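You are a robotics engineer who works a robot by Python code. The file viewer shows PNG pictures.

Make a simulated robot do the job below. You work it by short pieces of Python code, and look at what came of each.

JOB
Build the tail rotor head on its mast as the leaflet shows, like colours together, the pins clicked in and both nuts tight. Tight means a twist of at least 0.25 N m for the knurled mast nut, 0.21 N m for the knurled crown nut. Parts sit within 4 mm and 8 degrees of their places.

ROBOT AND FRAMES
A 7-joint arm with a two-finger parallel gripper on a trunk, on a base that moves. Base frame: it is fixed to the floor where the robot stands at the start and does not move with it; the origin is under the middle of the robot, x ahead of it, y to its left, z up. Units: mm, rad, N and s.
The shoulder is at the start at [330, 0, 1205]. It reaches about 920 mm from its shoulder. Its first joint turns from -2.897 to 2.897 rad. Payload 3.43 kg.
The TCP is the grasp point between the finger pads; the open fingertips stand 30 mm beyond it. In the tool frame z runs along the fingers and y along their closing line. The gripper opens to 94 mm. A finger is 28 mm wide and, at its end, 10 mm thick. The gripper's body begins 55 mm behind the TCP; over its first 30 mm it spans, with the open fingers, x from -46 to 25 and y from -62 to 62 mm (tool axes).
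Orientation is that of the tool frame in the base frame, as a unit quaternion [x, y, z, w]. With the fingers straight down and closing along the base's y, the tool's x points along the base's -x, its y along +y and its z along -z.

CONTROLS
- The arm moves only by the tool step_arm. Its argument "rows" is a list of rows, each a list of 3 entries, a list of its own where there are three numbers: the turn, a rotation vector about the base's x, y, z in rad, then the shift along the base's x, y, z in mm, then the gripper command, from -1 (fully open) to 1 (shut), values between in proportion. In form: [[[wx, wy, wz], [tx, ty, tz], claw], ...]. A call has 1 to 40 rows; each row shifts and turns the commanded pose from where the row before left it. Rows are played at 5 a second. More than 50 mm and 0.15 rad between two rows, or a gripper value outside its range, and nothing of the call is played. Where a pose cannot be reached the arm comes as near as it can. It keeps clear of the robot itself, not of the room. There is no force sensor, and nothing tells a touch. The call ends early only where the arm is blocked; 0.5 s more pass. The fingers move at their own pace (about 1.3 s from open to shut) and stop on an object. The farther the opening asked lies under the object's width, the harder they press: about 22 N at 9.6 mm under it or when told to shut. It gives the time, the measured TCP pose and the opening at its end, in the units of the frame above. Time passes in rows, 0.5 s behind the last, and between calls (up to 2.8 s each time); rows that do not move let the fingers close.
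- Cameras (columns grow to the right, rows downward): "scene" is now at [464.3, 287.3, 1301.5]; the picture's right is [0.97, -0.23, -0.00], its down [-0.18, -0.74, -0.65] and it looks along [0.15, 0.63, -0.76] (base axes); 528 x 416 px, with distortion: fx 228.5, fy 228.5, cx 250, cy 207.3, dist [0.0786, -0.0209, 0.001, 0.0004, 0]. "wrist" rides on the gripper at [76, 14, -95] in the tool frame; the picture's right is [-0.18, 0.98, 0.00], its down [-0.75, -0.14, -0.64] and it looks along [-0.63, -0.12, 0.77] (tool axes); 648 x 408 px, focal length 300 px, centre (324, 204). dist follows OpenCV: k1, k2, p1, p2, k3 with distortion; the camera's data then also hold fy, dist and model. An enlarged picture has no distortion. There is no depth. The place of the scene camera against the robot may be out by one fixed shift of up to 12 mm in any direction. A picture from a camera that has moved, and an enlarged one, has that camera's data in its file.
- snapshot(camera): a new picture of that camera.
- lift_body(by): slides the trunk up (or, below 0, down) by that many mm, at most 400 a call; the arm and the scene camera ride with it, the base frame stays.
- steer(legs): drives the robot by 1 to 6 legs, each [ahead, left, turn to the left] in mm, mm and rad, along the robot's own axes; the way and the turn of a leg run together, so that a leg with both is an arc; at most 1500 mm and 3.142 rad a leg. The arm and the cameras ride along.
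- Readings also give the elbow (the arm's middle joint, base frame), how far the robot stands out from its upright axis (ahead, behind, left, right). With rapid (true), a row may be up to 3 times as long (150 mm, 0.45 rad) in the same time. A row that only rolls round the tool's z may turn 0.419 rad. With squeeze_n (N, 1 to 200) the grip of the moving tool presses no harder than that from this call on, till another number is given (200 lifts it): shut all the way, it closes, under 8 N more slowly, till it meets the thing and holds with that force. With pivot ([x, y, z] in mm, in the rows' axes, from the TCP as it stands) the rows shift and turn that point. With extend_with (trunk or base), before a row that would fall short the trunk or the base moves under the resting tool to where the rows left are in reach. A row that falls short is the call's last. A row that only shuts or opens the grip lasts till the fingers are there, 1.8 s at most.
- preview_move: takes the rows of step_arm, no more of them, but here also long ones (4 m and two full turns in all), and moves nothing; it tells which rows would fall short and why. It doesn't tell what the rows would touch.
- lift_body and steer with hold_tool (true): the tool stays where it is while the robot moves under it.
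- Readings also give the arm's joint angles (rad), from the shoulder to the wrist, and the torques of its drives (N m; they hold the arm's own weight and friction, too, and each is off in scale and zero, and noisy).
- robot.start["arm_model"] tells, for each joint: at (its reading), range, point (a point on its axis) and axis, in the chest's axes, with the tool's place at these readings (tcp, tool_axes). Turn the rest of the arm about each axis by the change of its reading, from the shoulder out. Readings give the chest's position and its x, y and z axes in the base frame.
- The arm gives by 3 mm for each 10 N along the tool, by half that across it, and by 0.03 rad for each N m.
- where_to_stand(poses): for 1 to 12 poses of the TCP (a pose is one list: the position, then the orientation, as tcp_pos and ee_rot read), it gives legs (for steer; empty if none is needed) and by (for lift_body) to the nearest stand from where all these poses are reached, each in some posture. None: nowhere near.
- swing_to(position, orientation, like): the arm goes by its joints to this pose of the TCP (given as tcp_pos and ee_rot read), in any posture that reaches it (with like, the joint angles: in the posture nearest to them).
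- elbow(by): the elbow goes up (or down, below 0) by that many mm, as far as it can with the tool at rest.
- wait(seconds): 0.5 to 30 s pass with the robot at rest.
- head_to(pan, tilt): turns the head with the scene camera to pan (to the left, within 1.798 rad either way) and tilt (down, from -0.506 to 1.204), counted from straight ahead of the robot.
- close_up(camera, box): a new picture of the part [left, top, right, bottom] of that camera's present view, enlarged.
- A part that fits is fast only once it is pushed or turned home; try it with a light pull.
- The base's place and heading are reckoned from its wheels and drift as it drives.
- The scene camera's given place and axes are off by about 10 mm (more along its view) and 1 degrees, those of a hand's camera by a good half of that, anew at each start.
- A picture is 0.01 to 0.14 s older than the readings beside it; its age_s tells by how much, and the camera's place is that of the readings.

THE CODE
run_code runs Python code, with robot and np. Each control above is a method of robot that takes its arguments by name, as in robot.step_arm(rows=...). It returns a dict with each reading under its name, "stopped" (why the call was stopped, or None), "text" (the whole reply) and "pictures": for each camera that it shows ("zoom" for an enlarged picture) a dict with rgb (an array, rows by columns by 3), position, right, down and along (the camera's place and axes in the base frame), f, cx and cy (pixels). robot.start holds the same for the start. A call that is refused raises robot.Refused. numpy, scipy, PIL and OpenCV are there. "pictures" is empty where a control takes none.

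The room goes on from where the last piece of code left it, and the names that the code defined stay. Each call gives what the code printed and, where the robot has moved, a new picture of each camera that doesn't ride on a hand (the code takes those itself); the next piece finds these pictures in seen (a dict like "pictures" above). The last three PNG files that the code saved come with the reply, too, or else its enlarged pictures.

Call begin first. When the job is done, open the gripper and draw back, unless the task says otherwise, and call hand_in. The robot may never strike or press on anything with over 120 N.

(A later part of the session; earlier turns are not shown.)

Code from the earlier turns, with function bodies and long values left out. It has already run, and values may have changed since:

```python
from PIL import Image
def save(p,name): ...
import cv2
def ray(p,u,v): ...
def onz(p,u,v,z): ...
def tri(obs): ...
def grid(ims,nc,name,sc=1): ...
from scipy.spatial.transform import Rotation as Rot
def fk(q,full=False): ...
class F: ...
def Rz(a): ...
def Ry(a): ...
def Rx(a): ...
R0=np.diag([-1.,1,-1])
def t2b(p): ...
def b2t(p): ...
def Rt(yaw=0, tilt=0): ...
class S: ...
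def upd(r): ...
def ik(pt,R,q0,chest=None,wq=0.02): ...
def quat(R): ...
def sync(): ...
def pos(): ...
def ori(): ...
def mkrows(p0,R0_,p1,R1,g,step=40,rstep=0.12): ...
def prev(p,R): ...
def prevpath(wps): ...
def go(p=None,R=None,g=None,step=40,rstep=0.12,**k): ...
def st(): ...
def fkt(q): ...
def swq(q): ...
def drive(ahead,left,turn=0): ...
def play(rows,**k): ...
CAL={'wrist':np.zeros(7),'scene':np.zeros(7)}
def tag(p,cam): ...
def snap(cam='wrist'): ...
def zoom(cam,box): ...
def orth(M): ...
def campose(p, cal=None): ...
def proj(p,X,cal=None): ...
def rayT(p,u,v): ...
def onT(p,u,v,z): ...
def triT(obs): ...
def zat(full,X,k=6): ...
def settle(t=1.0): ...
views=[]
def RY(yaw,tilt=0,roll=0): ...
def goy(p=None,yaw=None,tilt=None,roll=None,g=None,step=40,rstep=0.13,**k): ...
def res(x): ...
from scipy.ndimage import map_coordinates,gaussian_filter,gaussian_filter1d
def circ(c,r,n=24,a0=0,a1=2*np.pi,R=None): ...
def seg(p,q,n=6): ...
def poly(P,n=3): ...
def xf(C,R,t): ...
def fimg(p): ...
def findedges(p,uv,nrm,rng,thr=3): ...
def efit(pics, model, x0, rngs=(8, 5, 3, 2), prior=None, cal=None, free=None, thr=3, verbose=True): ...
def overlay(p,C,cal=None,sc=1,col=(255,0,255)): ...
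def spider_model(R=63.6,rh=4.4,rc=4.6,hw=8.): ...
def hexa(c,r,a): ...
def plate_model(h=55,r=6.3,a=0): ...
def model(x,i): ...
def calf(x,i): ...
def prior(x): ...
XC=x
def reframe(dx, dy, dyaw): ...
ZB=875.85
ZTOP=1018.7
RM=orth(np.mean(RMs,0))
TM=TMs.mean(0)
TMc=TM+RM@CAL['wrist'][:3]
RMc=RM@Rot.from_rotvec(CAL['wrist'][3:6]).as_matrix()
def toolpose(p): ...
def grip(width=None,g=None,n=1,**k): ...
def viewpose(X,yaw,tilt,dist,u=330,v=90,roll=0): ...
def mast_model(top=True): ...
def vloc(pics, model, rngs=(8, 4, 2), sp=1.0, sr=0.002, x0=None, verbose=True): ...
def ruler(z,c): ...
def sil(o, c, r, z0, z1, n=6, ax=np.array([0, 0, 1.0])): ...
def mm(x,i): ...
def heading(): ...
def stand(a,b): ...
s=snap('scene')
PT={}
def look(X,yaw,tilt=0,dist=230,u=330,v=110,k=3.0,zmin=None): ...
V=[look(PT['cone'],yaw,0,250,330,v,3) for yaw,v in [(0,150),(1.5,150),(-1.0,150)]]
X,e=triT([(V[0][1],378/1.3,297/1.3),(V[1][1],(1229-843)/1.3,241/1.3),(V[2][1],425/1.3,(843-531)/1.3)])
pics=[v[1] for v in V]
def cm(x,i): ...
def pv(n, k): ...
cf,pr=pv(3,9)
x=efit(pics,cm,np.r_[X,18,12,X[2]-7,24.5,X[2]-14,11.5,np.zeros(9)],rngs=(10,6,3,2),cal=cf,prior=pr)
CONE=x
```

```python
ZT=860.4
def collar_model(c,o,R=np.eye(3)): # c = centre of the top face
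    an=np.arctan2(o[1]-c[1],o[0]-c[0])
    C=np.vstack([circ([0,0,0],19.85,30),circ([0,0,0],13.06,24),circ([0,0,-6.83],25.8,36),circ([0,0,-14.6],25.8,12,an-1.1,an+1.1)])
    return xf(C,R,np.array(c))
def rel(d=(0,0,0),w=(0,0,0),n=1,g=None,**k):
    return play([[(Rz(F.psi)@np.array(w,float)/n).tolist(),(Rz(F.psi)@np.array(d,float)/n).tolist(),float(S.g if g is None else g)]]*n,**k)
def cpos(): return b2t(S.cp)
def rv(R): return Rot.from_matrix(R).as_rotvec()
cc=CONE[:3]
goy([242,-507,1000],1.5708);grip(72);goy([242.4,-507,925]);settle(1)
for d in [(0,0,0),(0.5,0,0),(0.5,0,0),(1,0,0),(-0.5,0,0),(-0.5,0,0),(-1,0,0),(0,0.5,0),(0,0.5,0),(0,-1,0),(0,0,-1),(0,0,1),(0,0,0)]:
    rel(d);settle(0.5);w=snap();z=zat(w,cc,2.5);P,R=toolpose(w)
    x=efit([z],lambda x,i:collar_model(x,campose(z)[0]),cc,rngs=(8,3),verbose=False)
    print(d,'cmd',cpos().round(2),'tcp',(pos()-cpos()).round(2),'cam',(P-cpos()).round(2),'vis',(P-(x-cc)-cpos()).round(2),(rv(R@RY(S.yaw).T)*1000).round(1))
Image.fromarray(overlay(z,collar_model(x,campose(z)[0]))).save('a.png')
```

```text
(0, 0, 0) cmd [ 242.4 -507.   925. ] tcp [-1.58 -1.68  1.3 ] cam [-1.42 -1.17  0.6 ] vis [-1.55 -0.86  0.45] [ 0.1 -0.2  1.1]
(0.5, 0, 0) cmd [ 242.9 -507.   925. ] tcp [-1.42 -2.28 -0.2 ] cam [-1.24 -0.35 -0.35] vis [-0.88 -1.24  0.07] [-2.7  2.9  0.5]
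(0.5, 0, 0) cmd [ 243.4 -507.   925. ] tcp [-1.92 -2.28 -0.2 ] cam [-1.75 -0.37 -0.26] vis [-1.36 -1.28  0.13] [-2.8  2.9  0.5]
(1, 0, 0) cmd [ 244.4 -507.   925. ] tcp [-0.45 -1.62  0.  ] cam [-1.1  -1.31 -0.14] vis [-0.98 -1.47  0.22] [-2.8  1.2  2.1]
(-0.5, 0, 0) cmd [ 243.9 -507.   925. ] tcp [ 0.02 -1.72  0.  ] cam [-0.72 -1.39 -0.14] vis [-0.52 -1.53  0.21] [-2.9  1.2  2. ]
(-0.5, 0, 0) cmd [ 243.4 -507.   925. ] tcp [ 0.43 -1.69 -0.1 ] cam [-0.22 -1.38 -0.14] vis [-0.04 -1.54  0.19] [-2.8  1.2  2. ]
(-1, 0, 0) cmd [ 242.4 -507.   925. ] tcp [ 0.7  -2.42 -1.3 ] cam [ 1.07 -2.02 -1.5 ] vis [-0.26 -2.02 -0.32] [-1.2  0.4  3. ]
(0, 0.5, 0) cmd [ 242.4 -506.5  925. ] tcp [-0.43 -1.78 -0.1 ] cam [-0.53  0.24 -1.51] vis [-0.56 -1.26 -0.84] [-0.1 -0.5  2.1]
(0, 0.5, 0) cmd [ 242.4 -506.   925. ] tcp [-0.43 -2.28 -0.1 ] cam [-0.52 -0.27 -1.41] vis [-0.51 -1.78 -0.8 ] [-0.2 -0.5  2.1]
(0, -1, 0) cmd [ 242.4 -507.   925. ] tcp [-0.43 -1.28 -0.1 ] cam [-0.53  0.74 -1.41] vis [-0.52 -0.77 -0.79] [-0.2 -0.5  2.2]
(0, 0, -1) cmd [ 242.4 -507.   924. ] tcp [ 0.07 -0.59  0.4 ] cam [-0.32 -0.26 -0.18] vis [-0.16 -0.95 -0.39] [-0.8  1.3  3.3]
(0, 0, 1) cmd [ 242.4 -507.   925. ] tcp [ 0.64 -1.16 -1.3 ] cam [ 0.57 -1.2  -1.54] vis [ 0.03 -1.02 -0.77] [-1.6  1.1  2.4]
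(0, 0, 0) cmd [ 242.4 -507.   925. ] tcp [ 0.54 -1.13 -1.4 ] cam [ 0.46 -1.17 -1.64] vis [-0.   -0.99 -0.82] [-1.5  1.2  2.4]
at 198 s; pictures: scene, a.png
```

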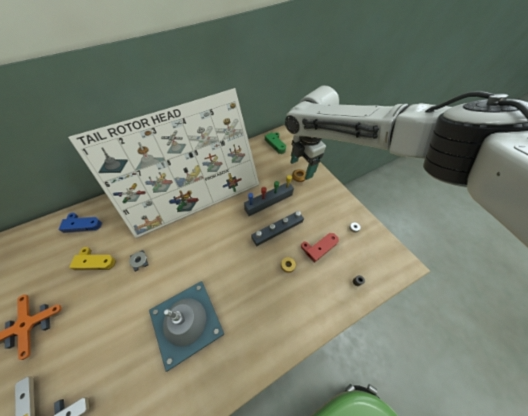

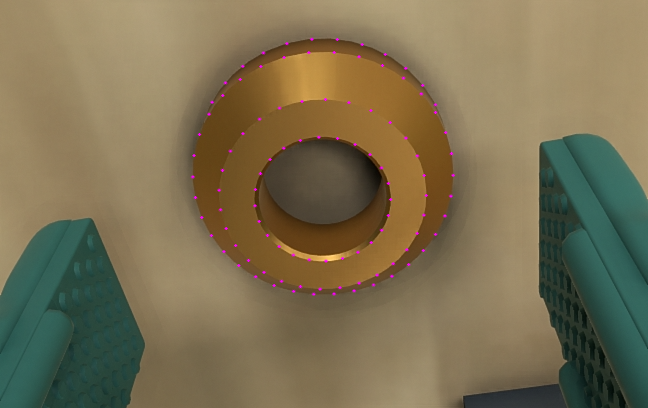

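```python
def meas(model_fn,X,k=2.5,rngs=(10,4,2),show=None):
    # model_fn(c,o): model with reference point c seen from o. Returns the tool pose given the object truly at X
    w=snap();z=zat(w,X,k);P,R=toolpose(w);o=campose(z)[0]
    x=efit([z],lambda x,i:model_fn(x,o),X,rngs=rngs,verbose=False,prior=lambda x:(x-X)/3*0.5)
    meas.z=z;meas.w=w;meas.img=overlay(z,model_fn(x,o));meas.inl=efit.inl;meas.x=x
    return P-(x-X),R
def servo(mfn,tp,Rt_=None,tol=0.4,n=6,gain=0.8,rtol=0.006,verbose=True,maxd=8):
    Rt_=RY(S.yaw,S.tilt,S.roll) if Rt_ is None else Rt_
    for i in range(n):
        P,R=mfn();e=np.array(tp)-P;er=rv(Rt_@R.T)
        if verbose: print(' servo',e.round(2),(er*1000).round(1),'inl',round(efit.inl,2))
        if (np.abs(e)<tol).all() and np.abs(er).max()<rtol: return True
        if np.linalg.norm(e)>maxd: print('too far');return False
        if i<n-1: rel(e*gain,er*gain if np.abs(er).max()>rtol else (0,0,0));settle(0.5)
    return False
goy([242.4,-506,896],step=15);settle(0.5)
servo(lambda:meas(collar_model,cc,2),[cc[0],cc[1],892.2],tol=0.6)
a=meas.img
grip(0);settle(0.5);st()
P,R=meas(collar_model,cc,2);print(P)
grid([a,meas.img],2,'a.png',1.3)
```

```text
servo [ 0.69  0.24 -2.66] [-0.8 -0.8 -2.6] inl 0.85
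 servo [ 0.4   0.53 -0.58] [-0.8 -0.8 -2.5] inl 0.86
pos [ 241.84 -506.89  893.1 ] err [-1.11 -1.08 -0.77] [0.0016 0.0012 0.0035] w 49.9 q [ 0.78  1.16 -1.82  0.86  1.4  -1.12 -1.4 ] elbow [ -65. -458. 1244.] chest [-327. -245. 1405.]
[ 242.62004478 -507.6798469   892.74550868]
at 202 s; pictures: scene, a.png
```

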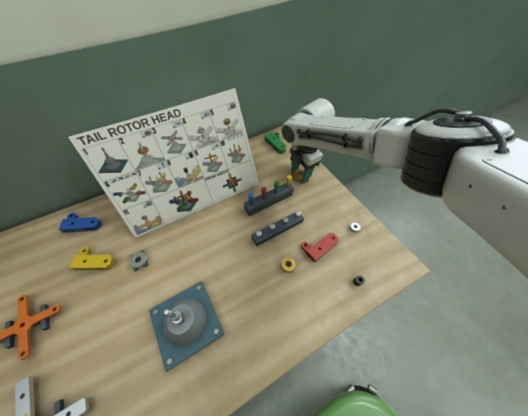

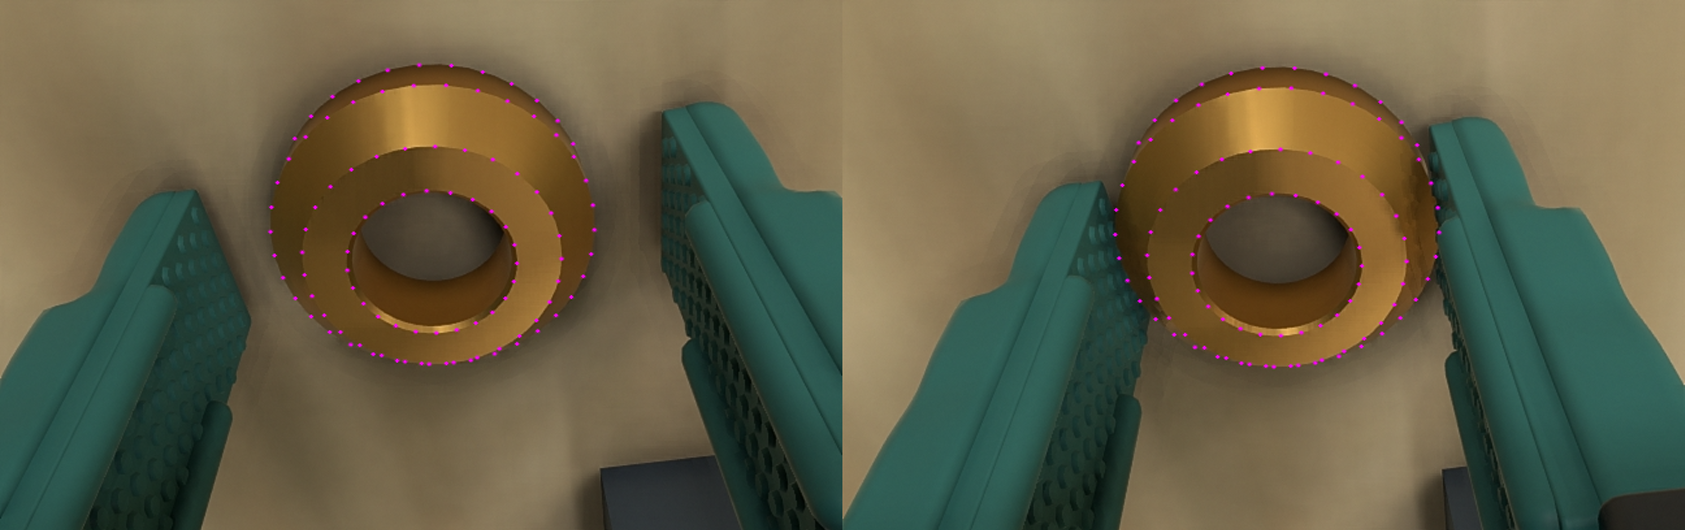

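```python
def handpic(p):
    h={k:p[k] for k in ('rgb','f','cx','cy','cam')};h['Fo']=np.zeros(3);h['Fpsi']=0.;h['position']=R0@TM;h['Rg']=R0@RM;return h
OH=R0@TMc  # camera in the hand frame (z up, TCP origin, camera on -x)
def inhand(model_fn,c0,yaw0=0,k=2,free=None,rngs=(10,4,2),sr=0.1):
    w=handpic(snap());H,W=w['rgb'].shape[:2];z=handpic(zat(w,c0,k))
    m=lambda x,i:model_fn(x[:3],OH,Rot.from_rotvec([x[3],x[4],0]).as_matrix()@Rz(x[5]))
    x0=np.r_[c0,0,0,yaw0]
    x=efit([z],m,x0,rngs=rngs,free=free,prior=lambda x:np.r_[(x[:3]-x0[:3])/3,(x[3:]-x0[3:])/sr]*0.5)
    inhand.img=overlay(z,m(x,0));inhand.z=z;return x
goy(cpos()+[0,0,20],step=10);goy(cpos()+[0,0,110]);settle(0.5)
H=inhand(collar_model,[0,0,-17.6],free=[0,1,2,3,4]);print(H.round(3),S.w)
goy([60,-480,1130],0.0)
stand(-335,290)
robot.head_to(pan=-1.0,tilt=0.9)
goy([-40,0,1100],0);settle(1);st()
w=snap();z=zat(w,[0,0,900],1.6)
grid([inhand.img,overlay(z,mast_model())],2,'a.png',1.3)
```

```text
fit n 97 / 102 med 0.13 inl 0.88
[  0.745   0.18  -17.615  -0.001   0.      0.   ] 49.9
chest [-342.  278. 1407.] tcp [  46.   45. 1129.]
pos [ -39.37    0.68 1099.3 ] err [ 0.63  0.68 -0.7 ] [-0.0082 -0.0009 -0.0004] w 49.9 q [ 1.75  1.42 -1.82  2.28  1.29 -1.48  0.56] elbow [-372.  -89. 1347.] chest [-341.  278. 1409.]
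at 216 s; pictures: scene, a.png
```

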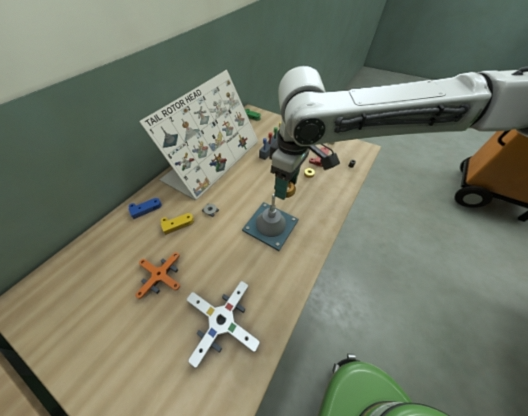

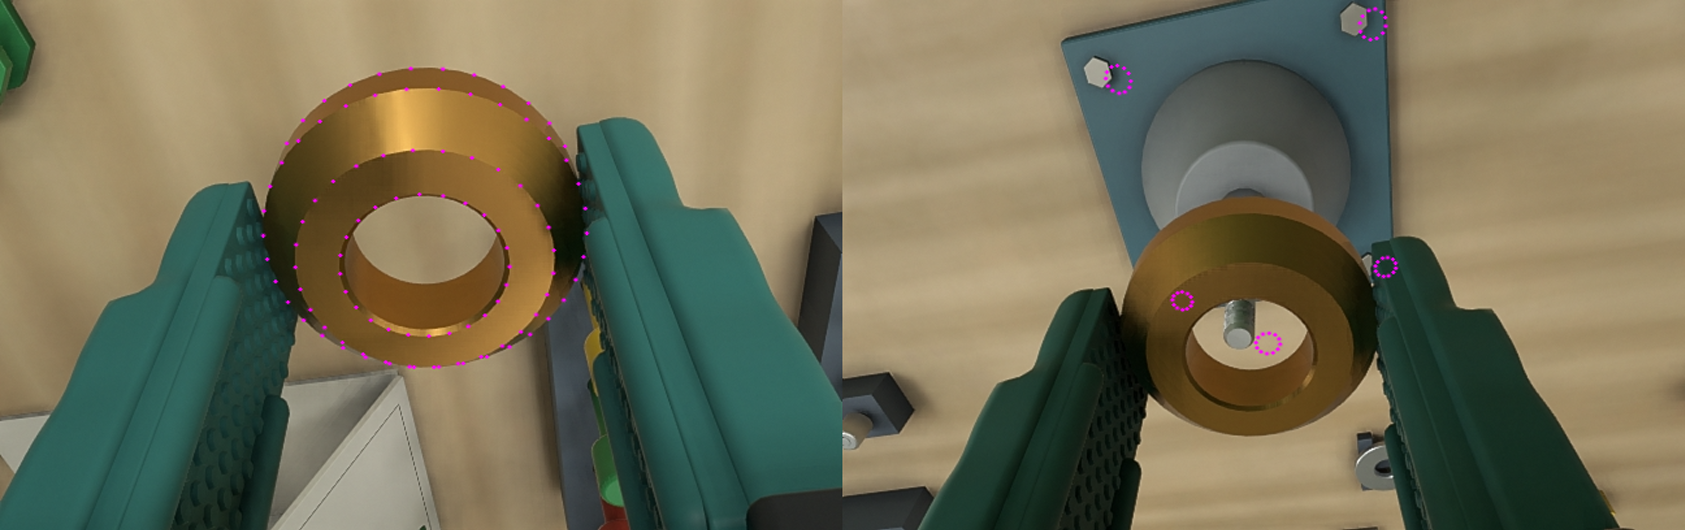

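```python
def box(x0,x1,y0,y1,z0,z1): return np.array([[x,y,z] for x in(x0,x1) for y in(y0,y1) for z in(z0,z1)],float)
def cylp(c,r,z0,z1,n=20): return np.vstack([circ(np.array(c,float)+[0,0,z],r,n)[:,:3] for z in (z0,z1)])
S.held=[]
def hullmask(p,sets,M=None,cal=None,dil=3):
    H,W=p['rgb'].shape[:2];M=np.zeros((H,W),np.uint8) if M is None else M
    for P in sets:
        o,R,f=campose(p,cal);P=P[((P-o)@R)[:,2]>3]
        if len(P)<3: continue
        h=cv2.convexHull(np.clip(proj(p,P,cal),-20000,20000).astype(np.int32));cv2.fillConvexPoly(M,h,1);cv2.polylines(M,[h],True,1,2*dil+1)
    return M
def handmask(p,held=True):
    h=handpic(p);sets=[box(-25,46,-75,75,55,60)]
    for s in (-1,1):
        sets+=[box(-14.5,14.5,s*(S.w/2-0.5),s*(S.w/2+11),-30.5,0),box(-15,15,s*(S.w/2-2),s*(S.w/2+17),-4,55)]
    p['mask']=hullmask(h,sets+(S.held if held else []));return p
_fe=findedges
def findedges(p,uv,nrm,rng,thr=3):
    e,ok=_fe(p,uv,nrm,rng,thr)
    if p.get('mask') is not None:
        H,W=p['mask'].shape
        for q in (uv,e): ok&=p['mask'][np.clip(q[:,1].round().astype(int),0,H-1),np.clip(q[:,0].round().astype(int),0,W-1)]==0
    return e,ok
# plate outline from the calibration views
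def outline(h,z): return poly([[h,h,z],[-h,h,z],[-h,-h,z],[h,-h,z]],12)
pics=[v[2] for v in views[7:]];cs=[XC[:7]+np.r_[XC[26+6*i:32+6*i],0] for i in range(7,14)]
x=efit(pics,lambda x,i:np.vstack([outline(x[0],x[1]),circ([0,0,x[1]],x[2],40),circ([0,0,x[3]],x[4],30)]),[69,870,50,921,29.7],rngs=(6,3,2),cal=lambda x,i:cs[i]);print(x)
PL=x.copy()
def coarse(p,C,rng=24,step=1.0,dirs=((1,0,0),(0,1,0))):
    I=gaussian_filter(fimg(p),(1,1,0));gy,gx=np.gradient(I,axis=(0,1));H,W=I.shape[:2]
    uv=proj(p,C[:,:3]);t=proj(p,C[:,:3]+0.05*C[:,3:])-uv;t/=np.linalg.norm(t,axis=1)[:,None];n=np.c_[-t[:,1],t[:,0]];best=(-1,)
    for a in np.arange(-rng,rng+.01,step):
        for b in np.arange(-rng,rng+.01,step):
            d=a*np.array(dirs[0])+b*np.array(dirs[1]);q=proj(p,C[:,:3]+d).round().astype(int);ok=(q[:,0]>=0)&(q[:,0]<W)&(q[:,1]>=0)&(q[:,1]<H)
            qq=q[ok];g=np.abs(gx[qq[:,1],qq[:,0]]*n[ok,:1]+gy[qq[:,1],qq[:,0]]*n[ok,1:]).mean(1)
            if p.get('mask') is not None: g=g*(p['mask'][qq[:,1],qq[:,0]]==0)
            sc=np.minimum(g,8).sum()
            if sc>best[0]: best=(sc,d)
    return best[1]
def mast_full():
    return np.vstack([mast_model(),outline(PL[0],PL[1]),circ([0,0,PL[1]],PL[2],40),circ([0,0,PL[3]],PL[4],30)])
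S.held=[cylp(H[:3],26.5,-15,0)]
handmask(z);d=coarse(z,mast_full());print(d)
x=efit([z],lambda x,i:xf(mast_full(),Rz(x[2]),[x[0],x[1],0]),[d[0],d[1],0],rngs=(5,3,2));print(x)
im=overlay(z,xf(mast_full(),Rz(x[2]),[x[0],x[1],0]));im[z['mask']>0]//=2
grid([im,overlay(pics[0],mast_full(),cs[0])],2,'a.png',1.3)
```

```text
fit n 654 / 826 med 0.39 inl 0.84
[ 68.97841395 871.68697167  49.29045918 921.13076328  29.38589074]
[-4. -8. -0.]
fit n 82 / 178 med 0.31 inl 0.87
[-3.62894791 -8.24682878 -0.00882923]
at 216 s; pictures: a.png
```

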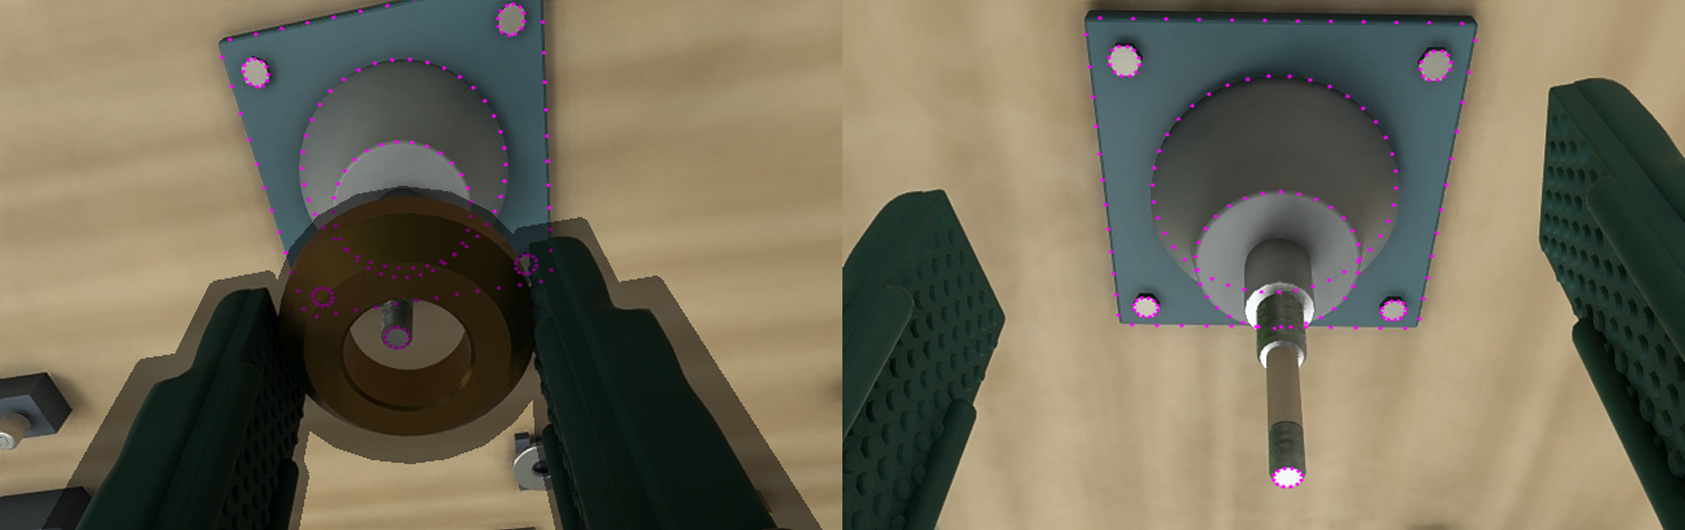

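```python
reframe(*x)
def mast_near(o,zmin=0,zmax=2000):
    an=np.arctan2(o[1],o[0])
    C=[plate_model(55.47,6.04,0)+[0,0,ZB,0,0,0],outline(PL[0],PL[1]),circ([0,0,PL[1]],PL[2],24,an-1.6,an+1.6),circ([0,0,PL[3]],PL[4],24,an-2.3,an+2.3)]
    D=np.vstack([circ([0,0,ZTOP],3.75,12),sil(o,[0,0,0],4.92,976,1002,10),sil(o,[0,0,0],4.85,1004,1016,6),sil(o,[0,0,0],7.85,952,970,8),circ([0,0,972.2],6.45,10,an-1.6,an+1.6)])
    return np.vstack(C+[D[(D[:,2]>zmin)&(D[:,2]<zmax)]])
def measm(mfn=None,X=(0,0,940),k=1.6,rngs=(6,3,2),occ=None,sp=1.5):
    # tool pose in the mast frame from the wrist picture (6 dof with priors)
    w=snap();z=zat(w,X,k);o=campose(z)[0];C=(mast_near if mfn is None else mfn)(o)
    for p in (w,z):
        handmask(p)
        if occ: hullmask(p,occ,p['mask'])
    c0=CAL['wrist']
    x=efit([z,w],lambda x,i:C,np.zeros(6),rngs=rngs,prior=lambda x:np.r_[x[:3]/sp,x[3:]/0.0015]*0.5,cal=lambda x,i:c0+np.r_[x,0],verbose=False)
    c=c0+np.r_[x,0];o,R,f=campose(z,c);Rt_=R@RMc.T
    measm.img=overlay(z,C,c);measm.c=c;measm.z=z;measm.w=w;measm.x=x;measm.n=len(efit.r)
    return o-Rt_@TMc,Rt_
def tp_for(c,Hc,yaw=None): # TCP place that puts hand-frame point Hc at c
    return np.array(c,float)-RY(S.yaw if yaw is None else yaw,S.tilt,S.roll)@R0@np.array(Hc[:3])
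goy(tp_for([0,0,1045],H),0.0);settle(0.5)
servo(measm,tp_for([0,0,1045],H),tol=0.6);a=measm.img
goy(cpos()+[0,0,-75],step=12);settle(0.5)
servo(measm,tp_for([0,0,968],H),tol=0.35);print(measm.x,measm.n)
s=snap('scene');grid([a,measm.img,zat(s,[0,0,970],6)['rgb']],3,'a.png')
```

```text
servo [-0.92 -2.68 -0.38] [3.7 0.4 0.9] inl 0.22
 servo [ 0.06 -0.48 -0.44] [ 3.   0.3 -0.9] inl 0.21
 servo [-0.35 -0.09 -3.61] [2.4 0.2 2. ] inl 0.24
 servo [ 0.   -0.57 -0.93] [2.3 0.  1. ] inl 0.25
 servo [-0.17 -0.49  0.02] [2.4 0.3 1.1] inl 0.25
 servo [ 0.5   0.14 -0.06] [2.5 0.6 1.7] inl 0.25
 servo [ 0.48  0.16 -0.07] [2.6 0.6 1.9] inl 0.25
 servo [-0.42 -0.29 -0.16] [ 2.2 -0.2  0.1] inl 0.23
[ 0.95924991  1.13966046 -1.75549147 -0.00143752 -0.00041312  0.00018737] 131
at 226 s; pictures: scene, a.png
```

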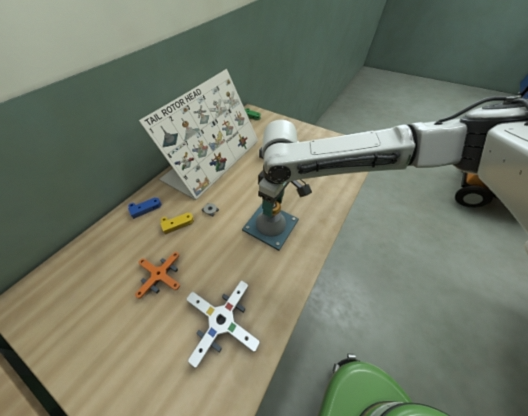

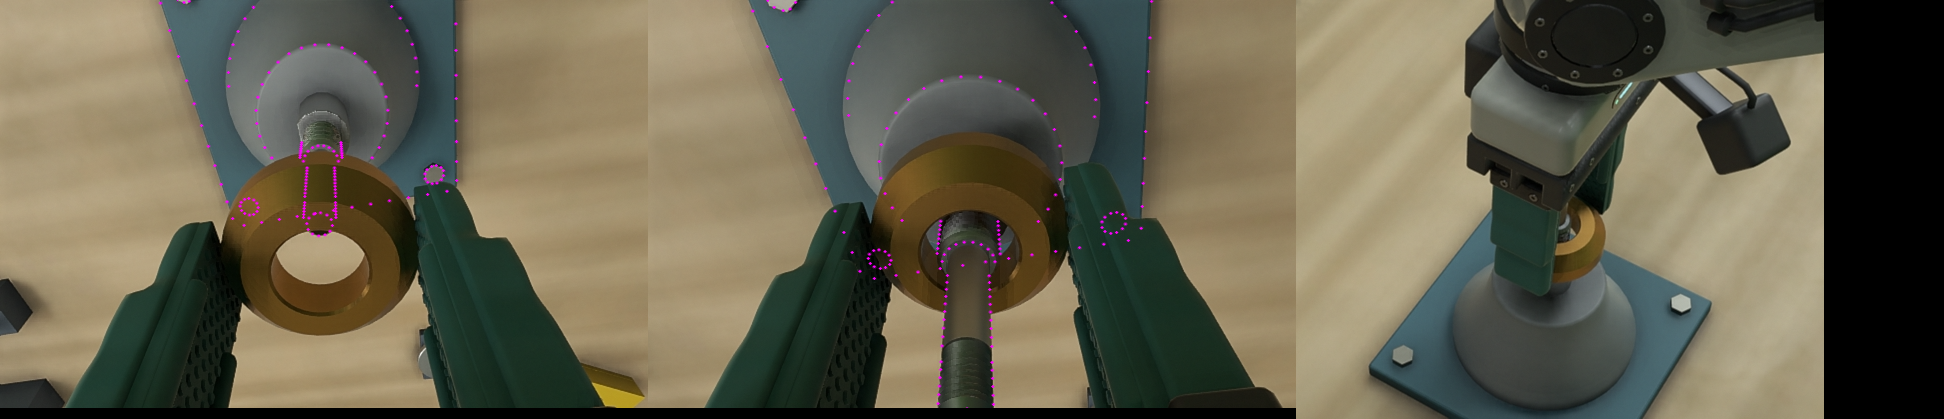

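```python
rel([0,0,-9],n=4);settle(0.5);P,R=measm();print(P,cpos())
rel([0,0,-10],n=4);settle(0.5);P,R=measm();print(P,cpos());a=measm.img
print(inhand(collar_model,H[:3],free=[0,1,2,3,4]).round(3))
```

```text
[  0.1178419   -0.15529009 977.21993234] [ -1.11270102  -3.00388478 974.58740334]
[  0.70197181  -2.7490968  963.03495288] [ -1.11270102  -3.00388478 964.58740334]
fit n 86 / 102 med 0.12 inl 0.92
[  0.764   0.184 -17.611  -0.001   0.002   0.   ]
at 229 s; pictures: scene, 357_zoom.png, 361_zoom.png, 363_zoom.png
```

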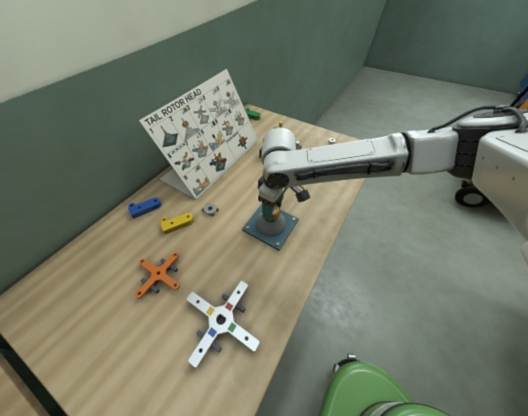

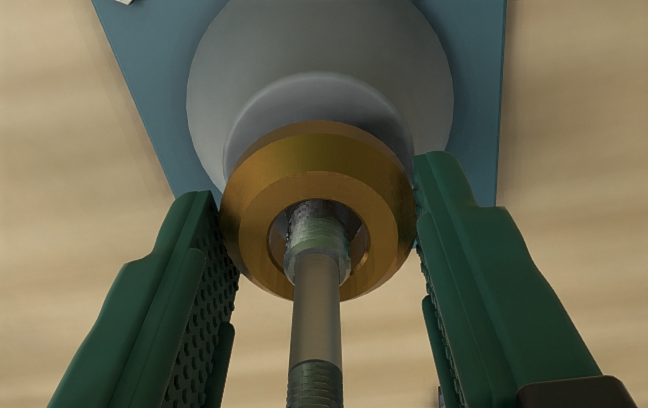

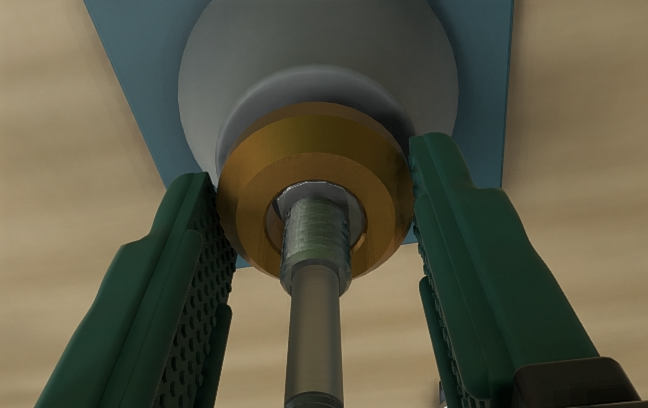

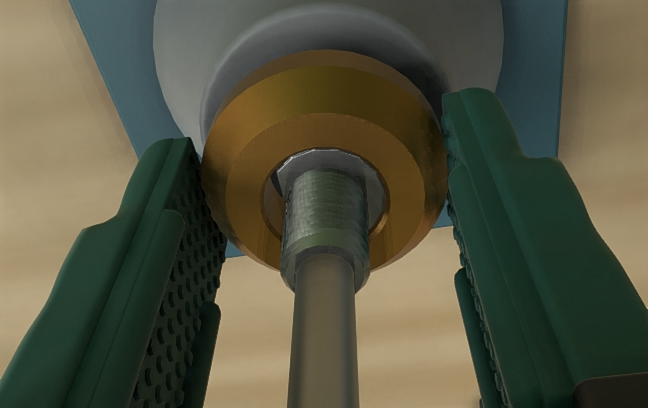

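```python
grip(58);settle(0.5);grip(72);S.held=[]
goy(cpos()+[0,0,100],step=25)
V=[look([0,0,935],yaw,0,250,330,150,3,zmin=1062) for yaw in (0.8,-0.6)]
pics=[v[1] for v in V];cf,pr=pv(2,3)
x=efit(pics,lambda x,i:collar_model(x[:3],campose(pics[i])[0]),np.r_[0,0,936,np.zeros(6)],rngs=(8,4,2),cal=cf,prior=pr);print(x.round(2))
grid([overlay(p,collar_model(x[:3],campose(p)[0]),cf(x,i)) for i,p in enumerate(pics)],2,'a.png',1.3)
```

```text
fit n 179 / 204 med 0.1 inl 0.91
[ -0.45  -1.65 935.63   0.48  -0.3    0.45  -0.15   0.69  -0.12]
at 238 s; pictures: scene, a.png
```

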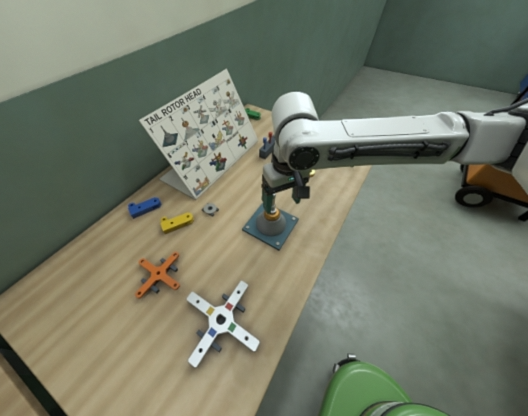

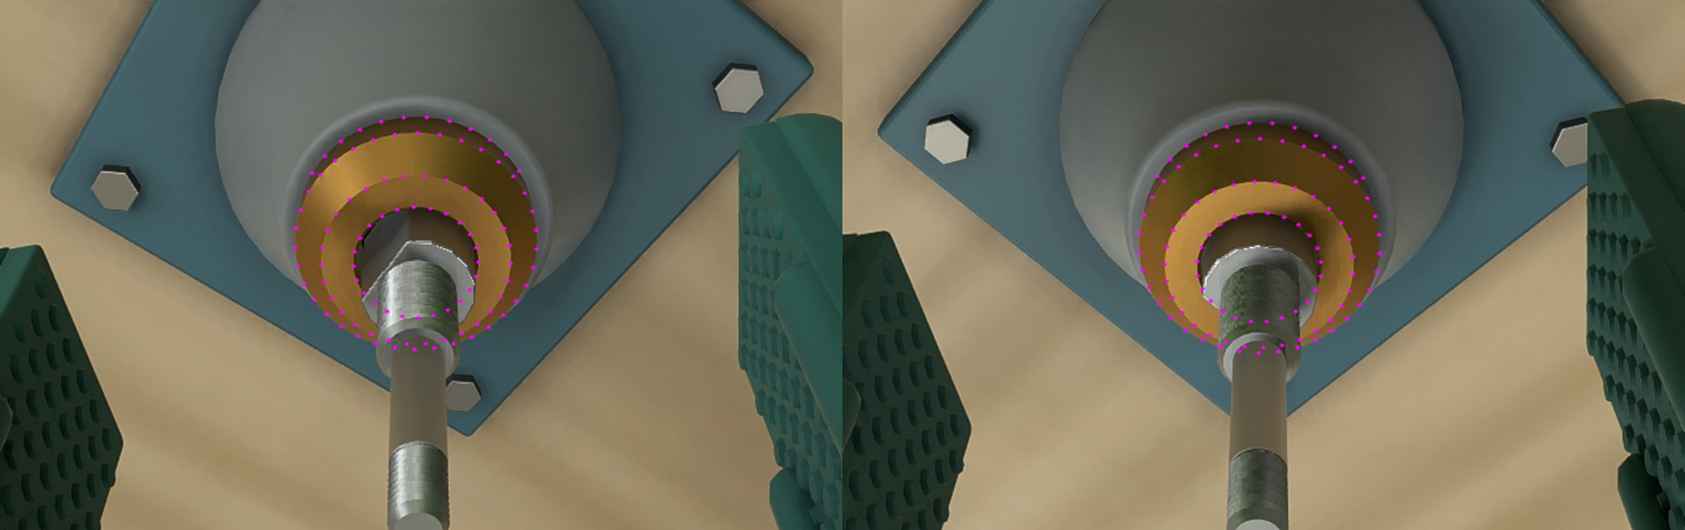

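```python
def mast_near(o,zmin=0,zmax=2000):
    an=np.arctan2(o[1],o[0])
    C=[plate_model(55.47,6.04,0)+[0,0,ZB,0,0,0],outline(PL[0],PL[1]),circ([0,0,PL[1]],PL[2],16,an-1.4,an+1.4)]
    D=np.vstack([circ([0,0,ZTOP],3.75,12),sil(o,[0,0,0],4.92,976,1002,10),sil(o,[0,0,0],4.85,1004,1016,6),sil(o,[0,0,0],7.85,952,970,8),circ([0,0,972.2],6.45,10,an-1.6,an+1.6)])
    return np.vstack(C+[D[(D[:,2]>zmin)&(D[:,2]<zmax)]])
KV=[]
for yaw in (0.9,1.57,2.3):
    w,z=look([0,0,947],yaw,0,225,330,110,6,zmin=1062)
    P,R=measm(X=[0,0,950],k=1.5);print(measm.x.round(3),measm.n);KV.append((z,measm.c,measm.img,P-toolpose(w)[0]))
print([k[3].round(2) for k in KV])
def km(x,i):
    M=Rz(x[1]);return np.vstack([xf(seg([-5.5,-x[0],947.5],[5.5,-x[0],947.5],14),M,0)])
x=efit([k[0] for k in KV],km,[8.5,0],rngs=(10,4,2),cal=lambda x,i:KV[i][1]);print(x)
grid([overlay(k[0],np.vstack([km(x,0),circ([0,0,947.5],11,40)]),k[1]) for k in KV]+[k[2] for k in KV],3,'a.png')
```

```text
[ 0.271  1.7    0.84  -0.    -0.001  0.   ] 309
[-0.567  2.426  1.113 -0.001 -0.    -0.001] 306
[-0.447  1.111  1.232 -0.    -0.001  0.001] 315
[array([1.28, 1.34, 0.45]), array([1.1 , 2.5 , 0.77]), array([-0.4 ,  1.72, -0.2 ])]
fit n 42 / 42 med 0.26 inl 1.0
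[8.27055493 0.00061018]
at 247 s; pictures: scene, a.png
```

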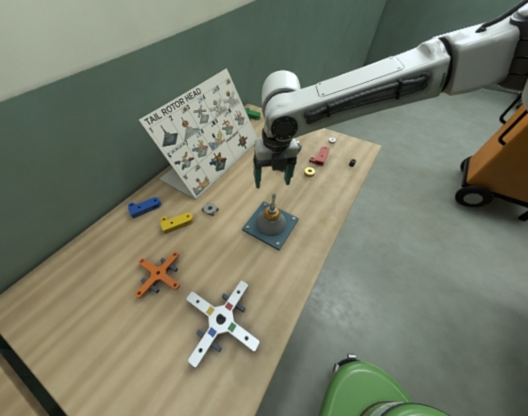

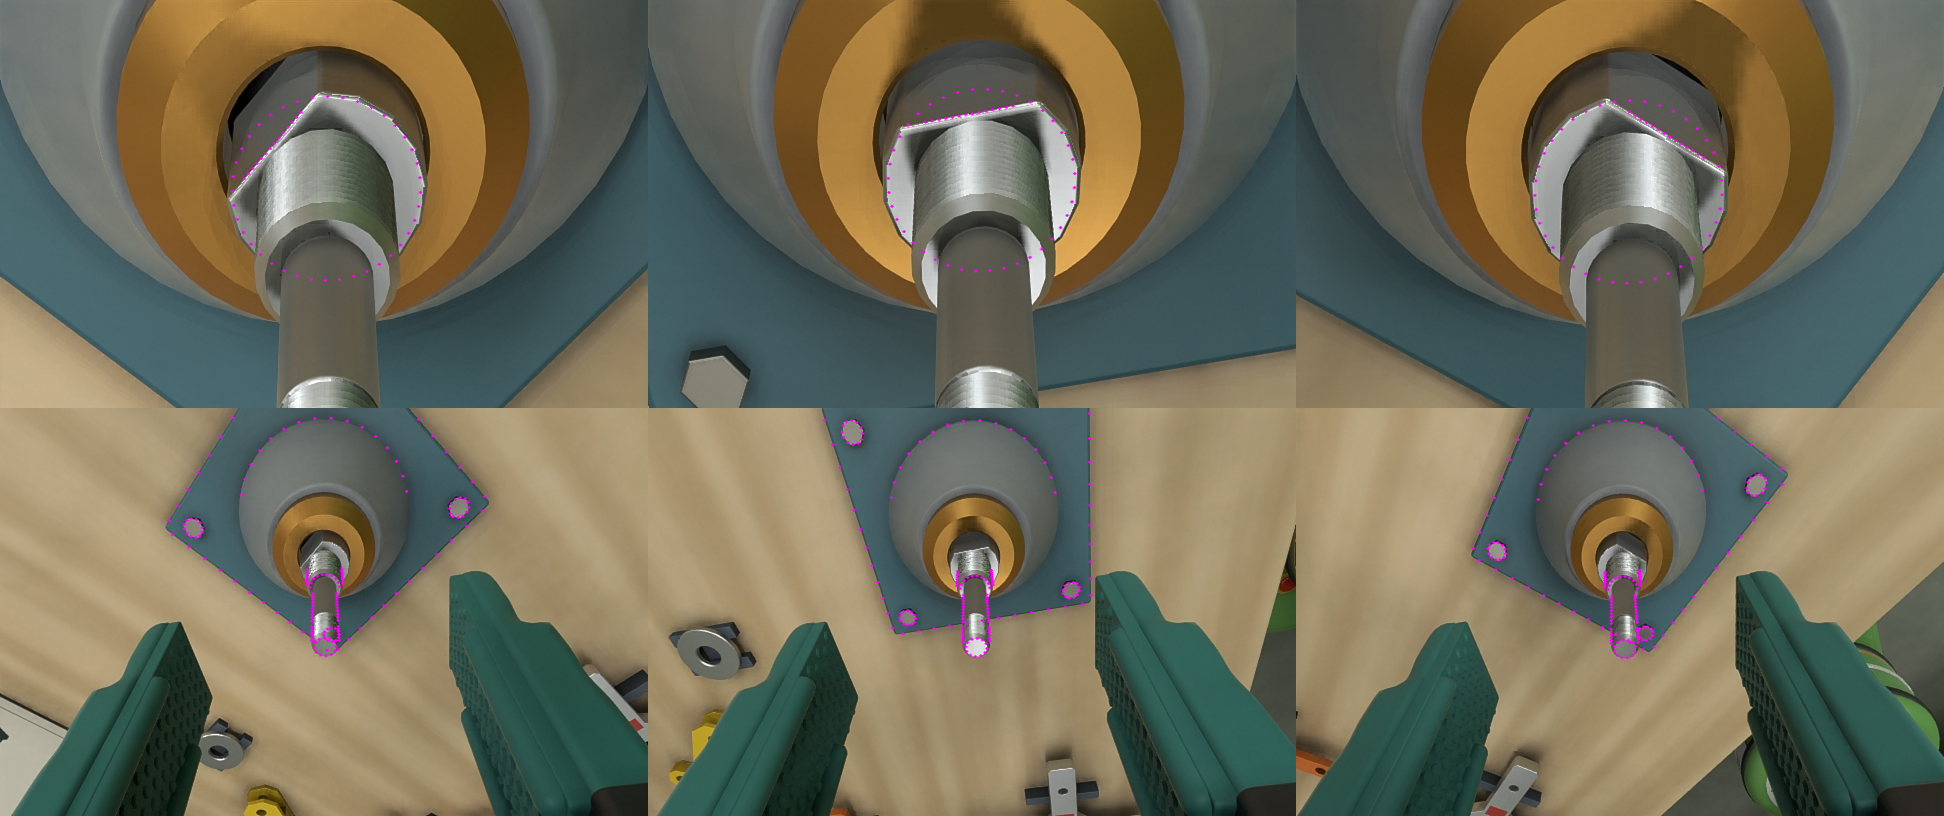

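```python
reframe(-0.66,-1.85,0)
goy([40,40,1130],0.5,0)
stand(-335,660)
V=[look([-42,320,885],yaw,0,290,330,150,1.5) for yaw in (0.8,-0.7,2.3)];st()
grid([v[1]['rgb'] for v in V]+[zat(V[0][0],[-42,320,885],5)['rgb']*0],2,'a.png',1.3)
```

```text
chest [-335.  647. 1401.] tcp [  44.  403. 1130.]
pos [   2.49  255.64 1054.7 ] err [ 0.74 -0.44  0.96] [ 0.0021  0.0034 -0.0048] w 71.8 q [ 1.61  1.59 -1.99  1.85  1.48 -1.16 -2.03] elbow [-315.  273. 1396.] chest [-337.  647. 1401.]
at 267 s; pictures: scene, a.png
```

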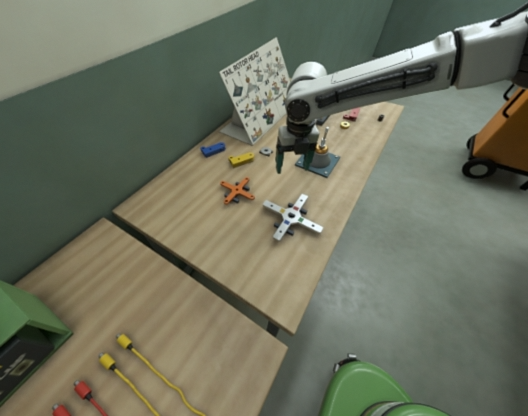

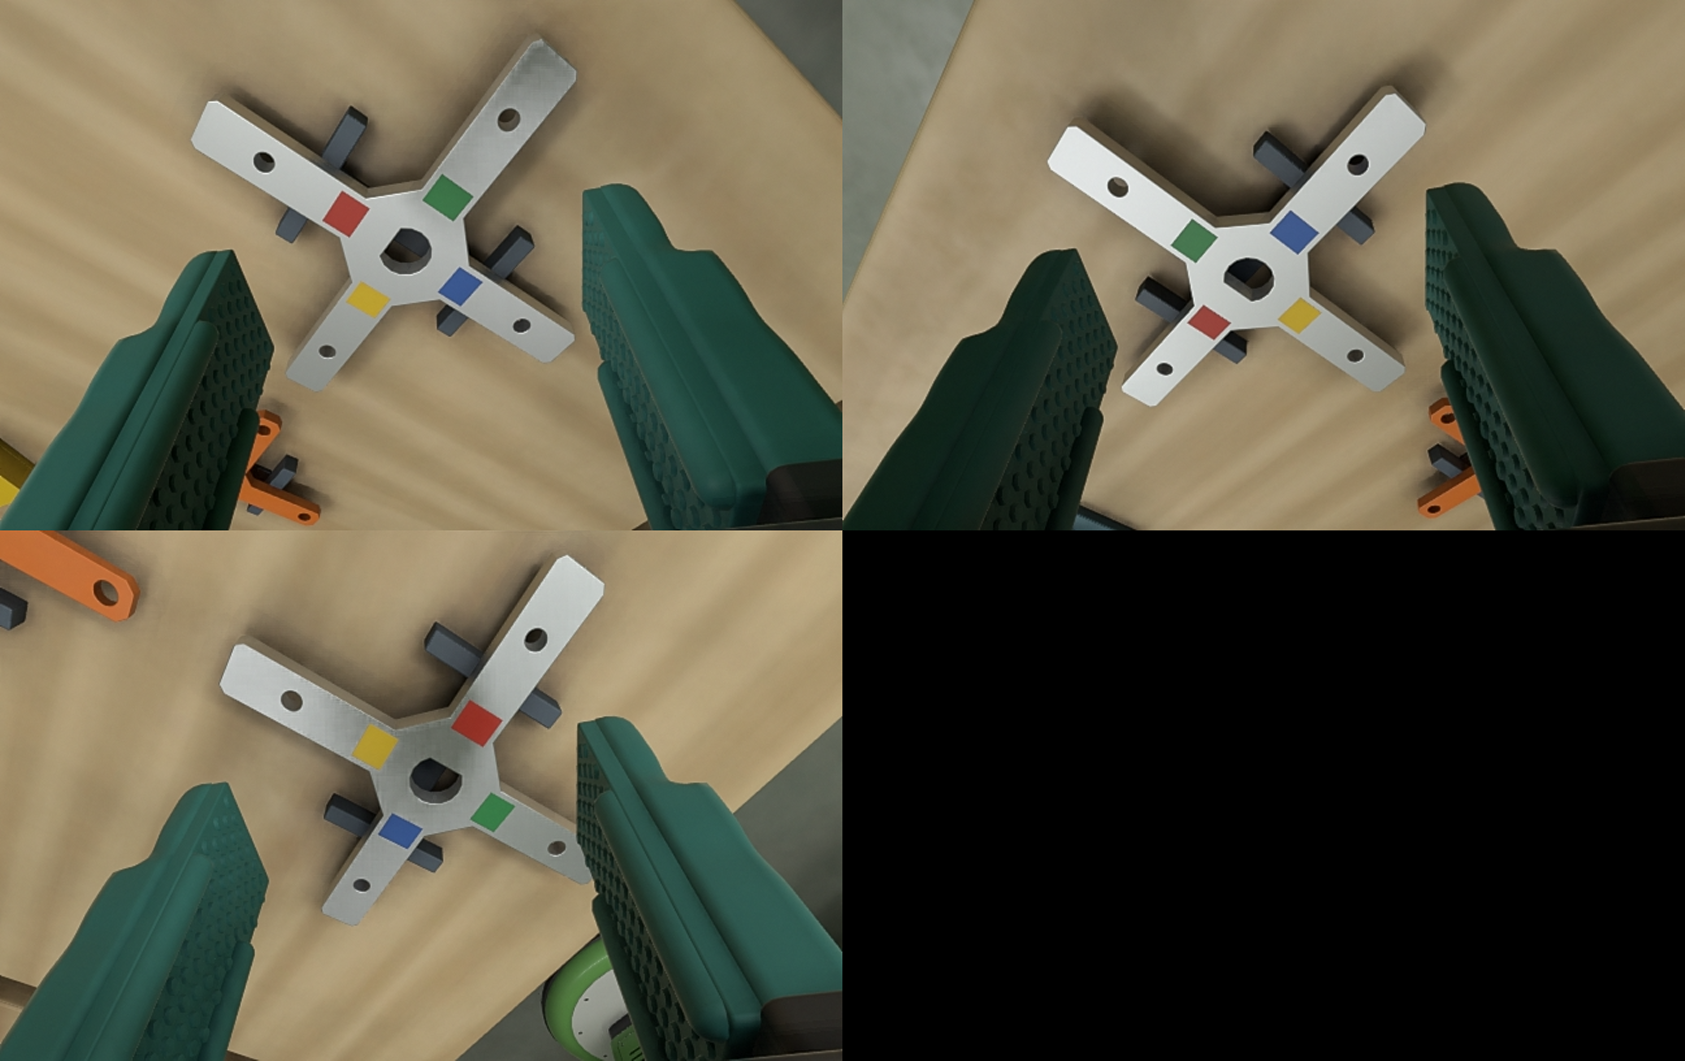

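```python
pics=[handmask(v[1]) for v in V]
def px(i,u,v,sc=1.3,nc=2,W=648,Hh=408): return (u/sc-(i%nc)*W,v/sc-(i//nc)*Hh)
X,e=triT([(pics[0],*px(0,406,251)),(pics[1],*px(1,1249,279)),(pics[2],*px(2,436,781))]);print(X,e)
for n,(u,v) in dict(hole=(264,162),tipa=(208,101),tipb=(193,141),sq1=(344,191),sq2=(369,208),sq3=(349,235),sq4=(323,219),oc1=(368,197),oc2=(423,189),oc3=(340,235),bore=(431,250),bore2=(402,228),bore3=(381,257)).items():
    print(n,(onT(pics[0],*px(0,u,v),X[2])-X).round(1))
```

```text
[-43.54 309.45 885.  ] [0.54, 0.63, 0.12]
hole [ -0.4 -75.2   0. ]
tipa [ -10.  -104.9    0. ]
tipb [   8.8 -103.9    0. ]
sq1 [ -9.2 -40.    0. ]
sq2 [ -8.8 -26.5   0. ]
sq3 [  8.  -26.9   0. ]
sq4 [  8. -41.   0.]
oc1 [-13.  -29.7   0. ]
oc2 [-30.4 -11.6   0. ]
oc3 [ 10.5 -30.4   0. ]
bore [-8.   9.4  0. ]
bore2 [-9.4 -8.5  0. ]
bore3 [ 9.1 -8.2  0. ]
at 267 s; pictures: none, as the robot has not moved
```

```python
def hub_shape(P,ol=None,arms=(0,1,2,3),centre=True):
    Rh,rh,hw,L,s0,s1,sw,th=P;C=[]
    for k in arms:
        A=[circ([Rh,0,0],rh,14),seg([34,hw,0],[98,hw,0],8),seg([34,-hw,0],[98,-hw,0],8),seg([L,-8,0],[L,8,0],4),poly([[s0,sw,0],[s1,sw,0],[s1,-sw,0],[s0,-sw,0]],3)]
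        if ol is not None:
            q=Rz(-k*np.pi/2)@ol
            for s in (-1,1):
                if s*q[1]>hw+25: A.append(seg([36,s*hw,-th],[98,s*hw,-th],6))
        C.append(xf(np.vstack(A),Rz(k*np.pi/2),0))
    return np.vstack(C)
cf,pr=pv(3,12)
def hm(x,i):
    o=campose(pics[i])[0];return xf(hub_shape(x[4:12],Rz(-x[3])@(o-x[:3])),Rz(x[3]),x[:3])
x=efit(pics,hm,np.r_[X,-0.01,75,4.3,12,104.5,26.5,40.5,8.5,12,np.zeros(9)],rngs=(5,3,2),cal=cf,prior=pr);print(x.round(3))
HUBP=x[4:12].copy();HUB=x[:4].copy()
w,z=look(HUB[:3],0.785,0,170,330,110,3);st()
c=vloc([handmask(w)],xf(hub_shape(HUBP),Rz(HUB[3]),HUB[:3]))
def bore(r,fl): return np.vstack([circ([0,0,0],r,30,-0.6,np.pi+0.6),seg([-6,-fl,0],[6,-fl,0],8)])
y=efit([z],lambda y,i:xf(bore(y[0],y[1]),Rz(HUB[3]),HUB[:3]),[12,9],cal=lambda x,i:c);print(y)
grid([overlay(pics[0],hm(x,0),cf(x,0)),overlay(z,xf(bore(*y),Rz(HUB[3]),HUB[:3]),c)],2,'a.png',1.4)
```

```text
fit n 612 / 624 med 0.15 inl 1.0
[-43.297 309.145 885.192  -0.004  74.853   4.459  11.854 104.458  26.043  40.843   8.91   11.602  -0.047   0.329   0.228  -0.198  -0.297   0.008   0.173
  -0.03   -0.235]
pos [-38.91 306.31 958.4 ] err [ 1.51 -1.34 -0.92] [ 0.001  -0.0039  0.0024] w 71.8 q [ 1.73  1.33 -2.09  1.94  1.13 -1.2  -0.42] elbow [-353.  288. 1299.] chest [-337.  646. 1403.]
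fit n 112 / 184 med 0.16 inl 1.0
fit n 38 / 38 med 0.55 inl 0.79
[12.57075939  9.0793598 ]
at 271 s; pictures: scene, a.png
```

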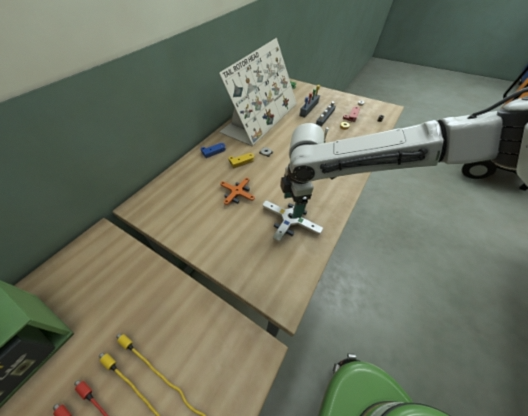

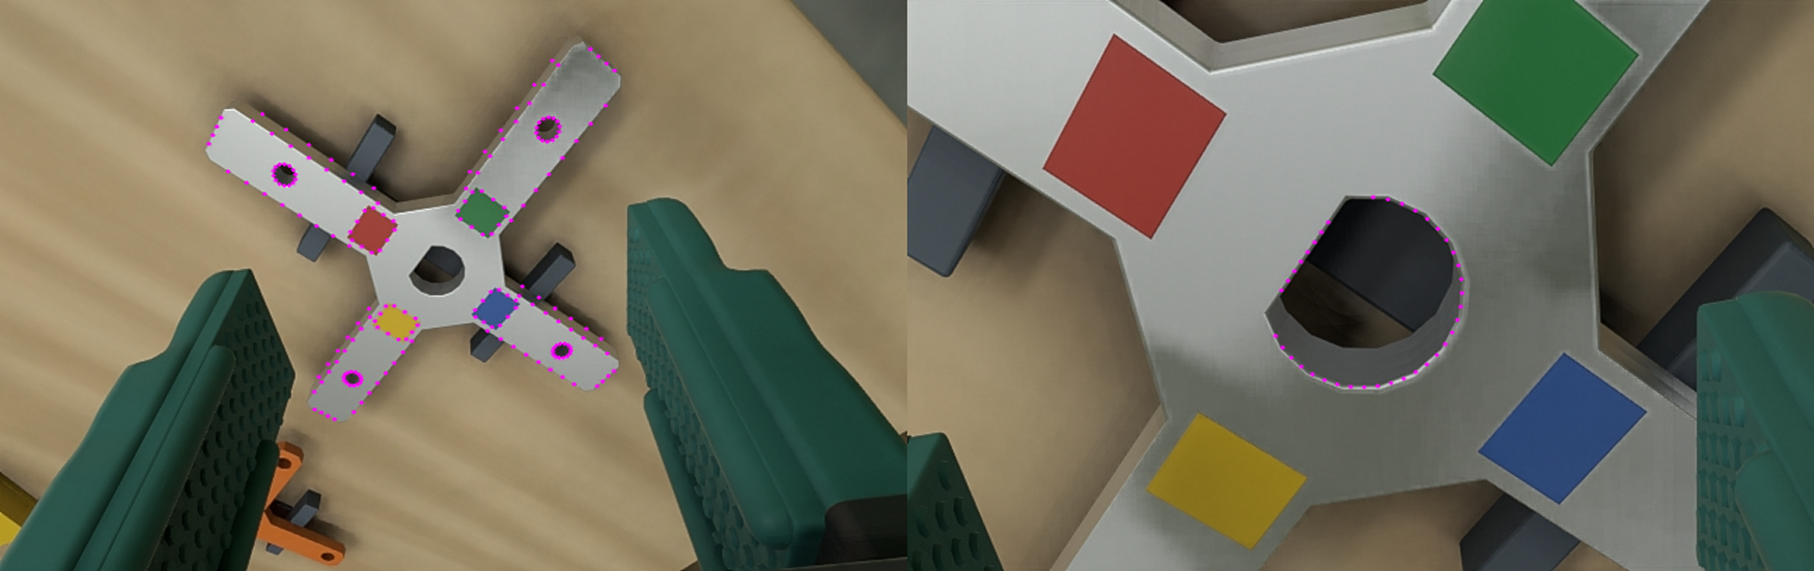

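```python
def hub_model(c,o,R=np.eye(3),b=True):
    C=hub_shape(HUBP,R.T@(o-np.array(c)))
    if b: C=np.vstack([C,bore(12.45,9.08)])
    return xf(C,R,np.array(c))
def meas6(model_fn,X,yaw,k=1.4,rngs=(6,3,2),full=True):
    # object truly at X with heading yaw; returns tool pose
    w=handmask(snap());z=handmask(zat(w,X,k));P,R=toolpose(w);o=campose(z)[0];x0=np.r_[X,yaw]
    x=efit([z,w] if full else [z],lambda x,i:model_fn(x[:3],o,Rz(x[3])),x0,rngs=rngs,verbose=False,prior=lambda x:(x-x0)/[3,3,3,.05]*0.5)
    meas6.img=overlay(z,model_fn(x[:3],o,Rz(x[3])));meas6.x=x
    D=Rz(yaw-x[3]);return D@(P-x[:3])+X,D@R
grip(77);yw=HUB[3]+np.pi/4
goy(HUB[:3]+[0,0,45],yw,step=20);settle(0.5)
f=lambda:meas6(hub_model,HUB[:3],HUB[3])
servo(f,HUB[:3]+[0,0,45],tol=0.6)
rel([0,0,-22],n=3);settle(0.5)
servo(f,HUB[:3]+[0,0,21],tol=0.5,rtol=0.004);a=meas6.img
grip(0);settle(0.5);st();print(f()[0]-HUB[:3])
grid([a,meas6.img],2,'a.png',1.3)
```

```text
servo [-0.03  0.72  0.56] [-1.4  3.2 -6.9] inl 0.64
 servo [ 0.17 -0.19  0.89] [ 2.9 -3.8  1.6] inl 0.66
Traceback (most recent call last):
  File "code48", line 9, in meas6
    x=efit([z,w] if full else [z],lambda x,i:model_fn(x[:3],o,Rz(x[3])),x0,rngs=rngs,verbose=False,prior=lambda x:(x-x0)/[3,3,3,.05]*0.5)
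  File "code28", line 46, in efit
    so=least_squares(fp,x[free],x_scale='jac',max_nfev=25);x[free]=so.x
  File "code28", line 42, in fp
    r=f(y);sg=max(0.4,rng/5);r=np.sign(r)*sg*np.sqrt(np.log1p((r/sg)**2))
  File "code28", line 39, in f
    r=[(((proj(p,model(xx,i)[:,:3],cf(xx,i))-D[i][0])*D[i][1]).sum(1))[D[i][2]] for i,p in enumerate(pics)]
          ~~~~~~~~~~~~~~~~~~~~~~~~~~~~~~~~~~^~~~~~~~
ValueError: operands could not be broadcast together with shapes (246,2) (234,2)
at 275 s; pictures: scene, 423_zoom.png, 427_zoom.png, 431_zoom.png
```

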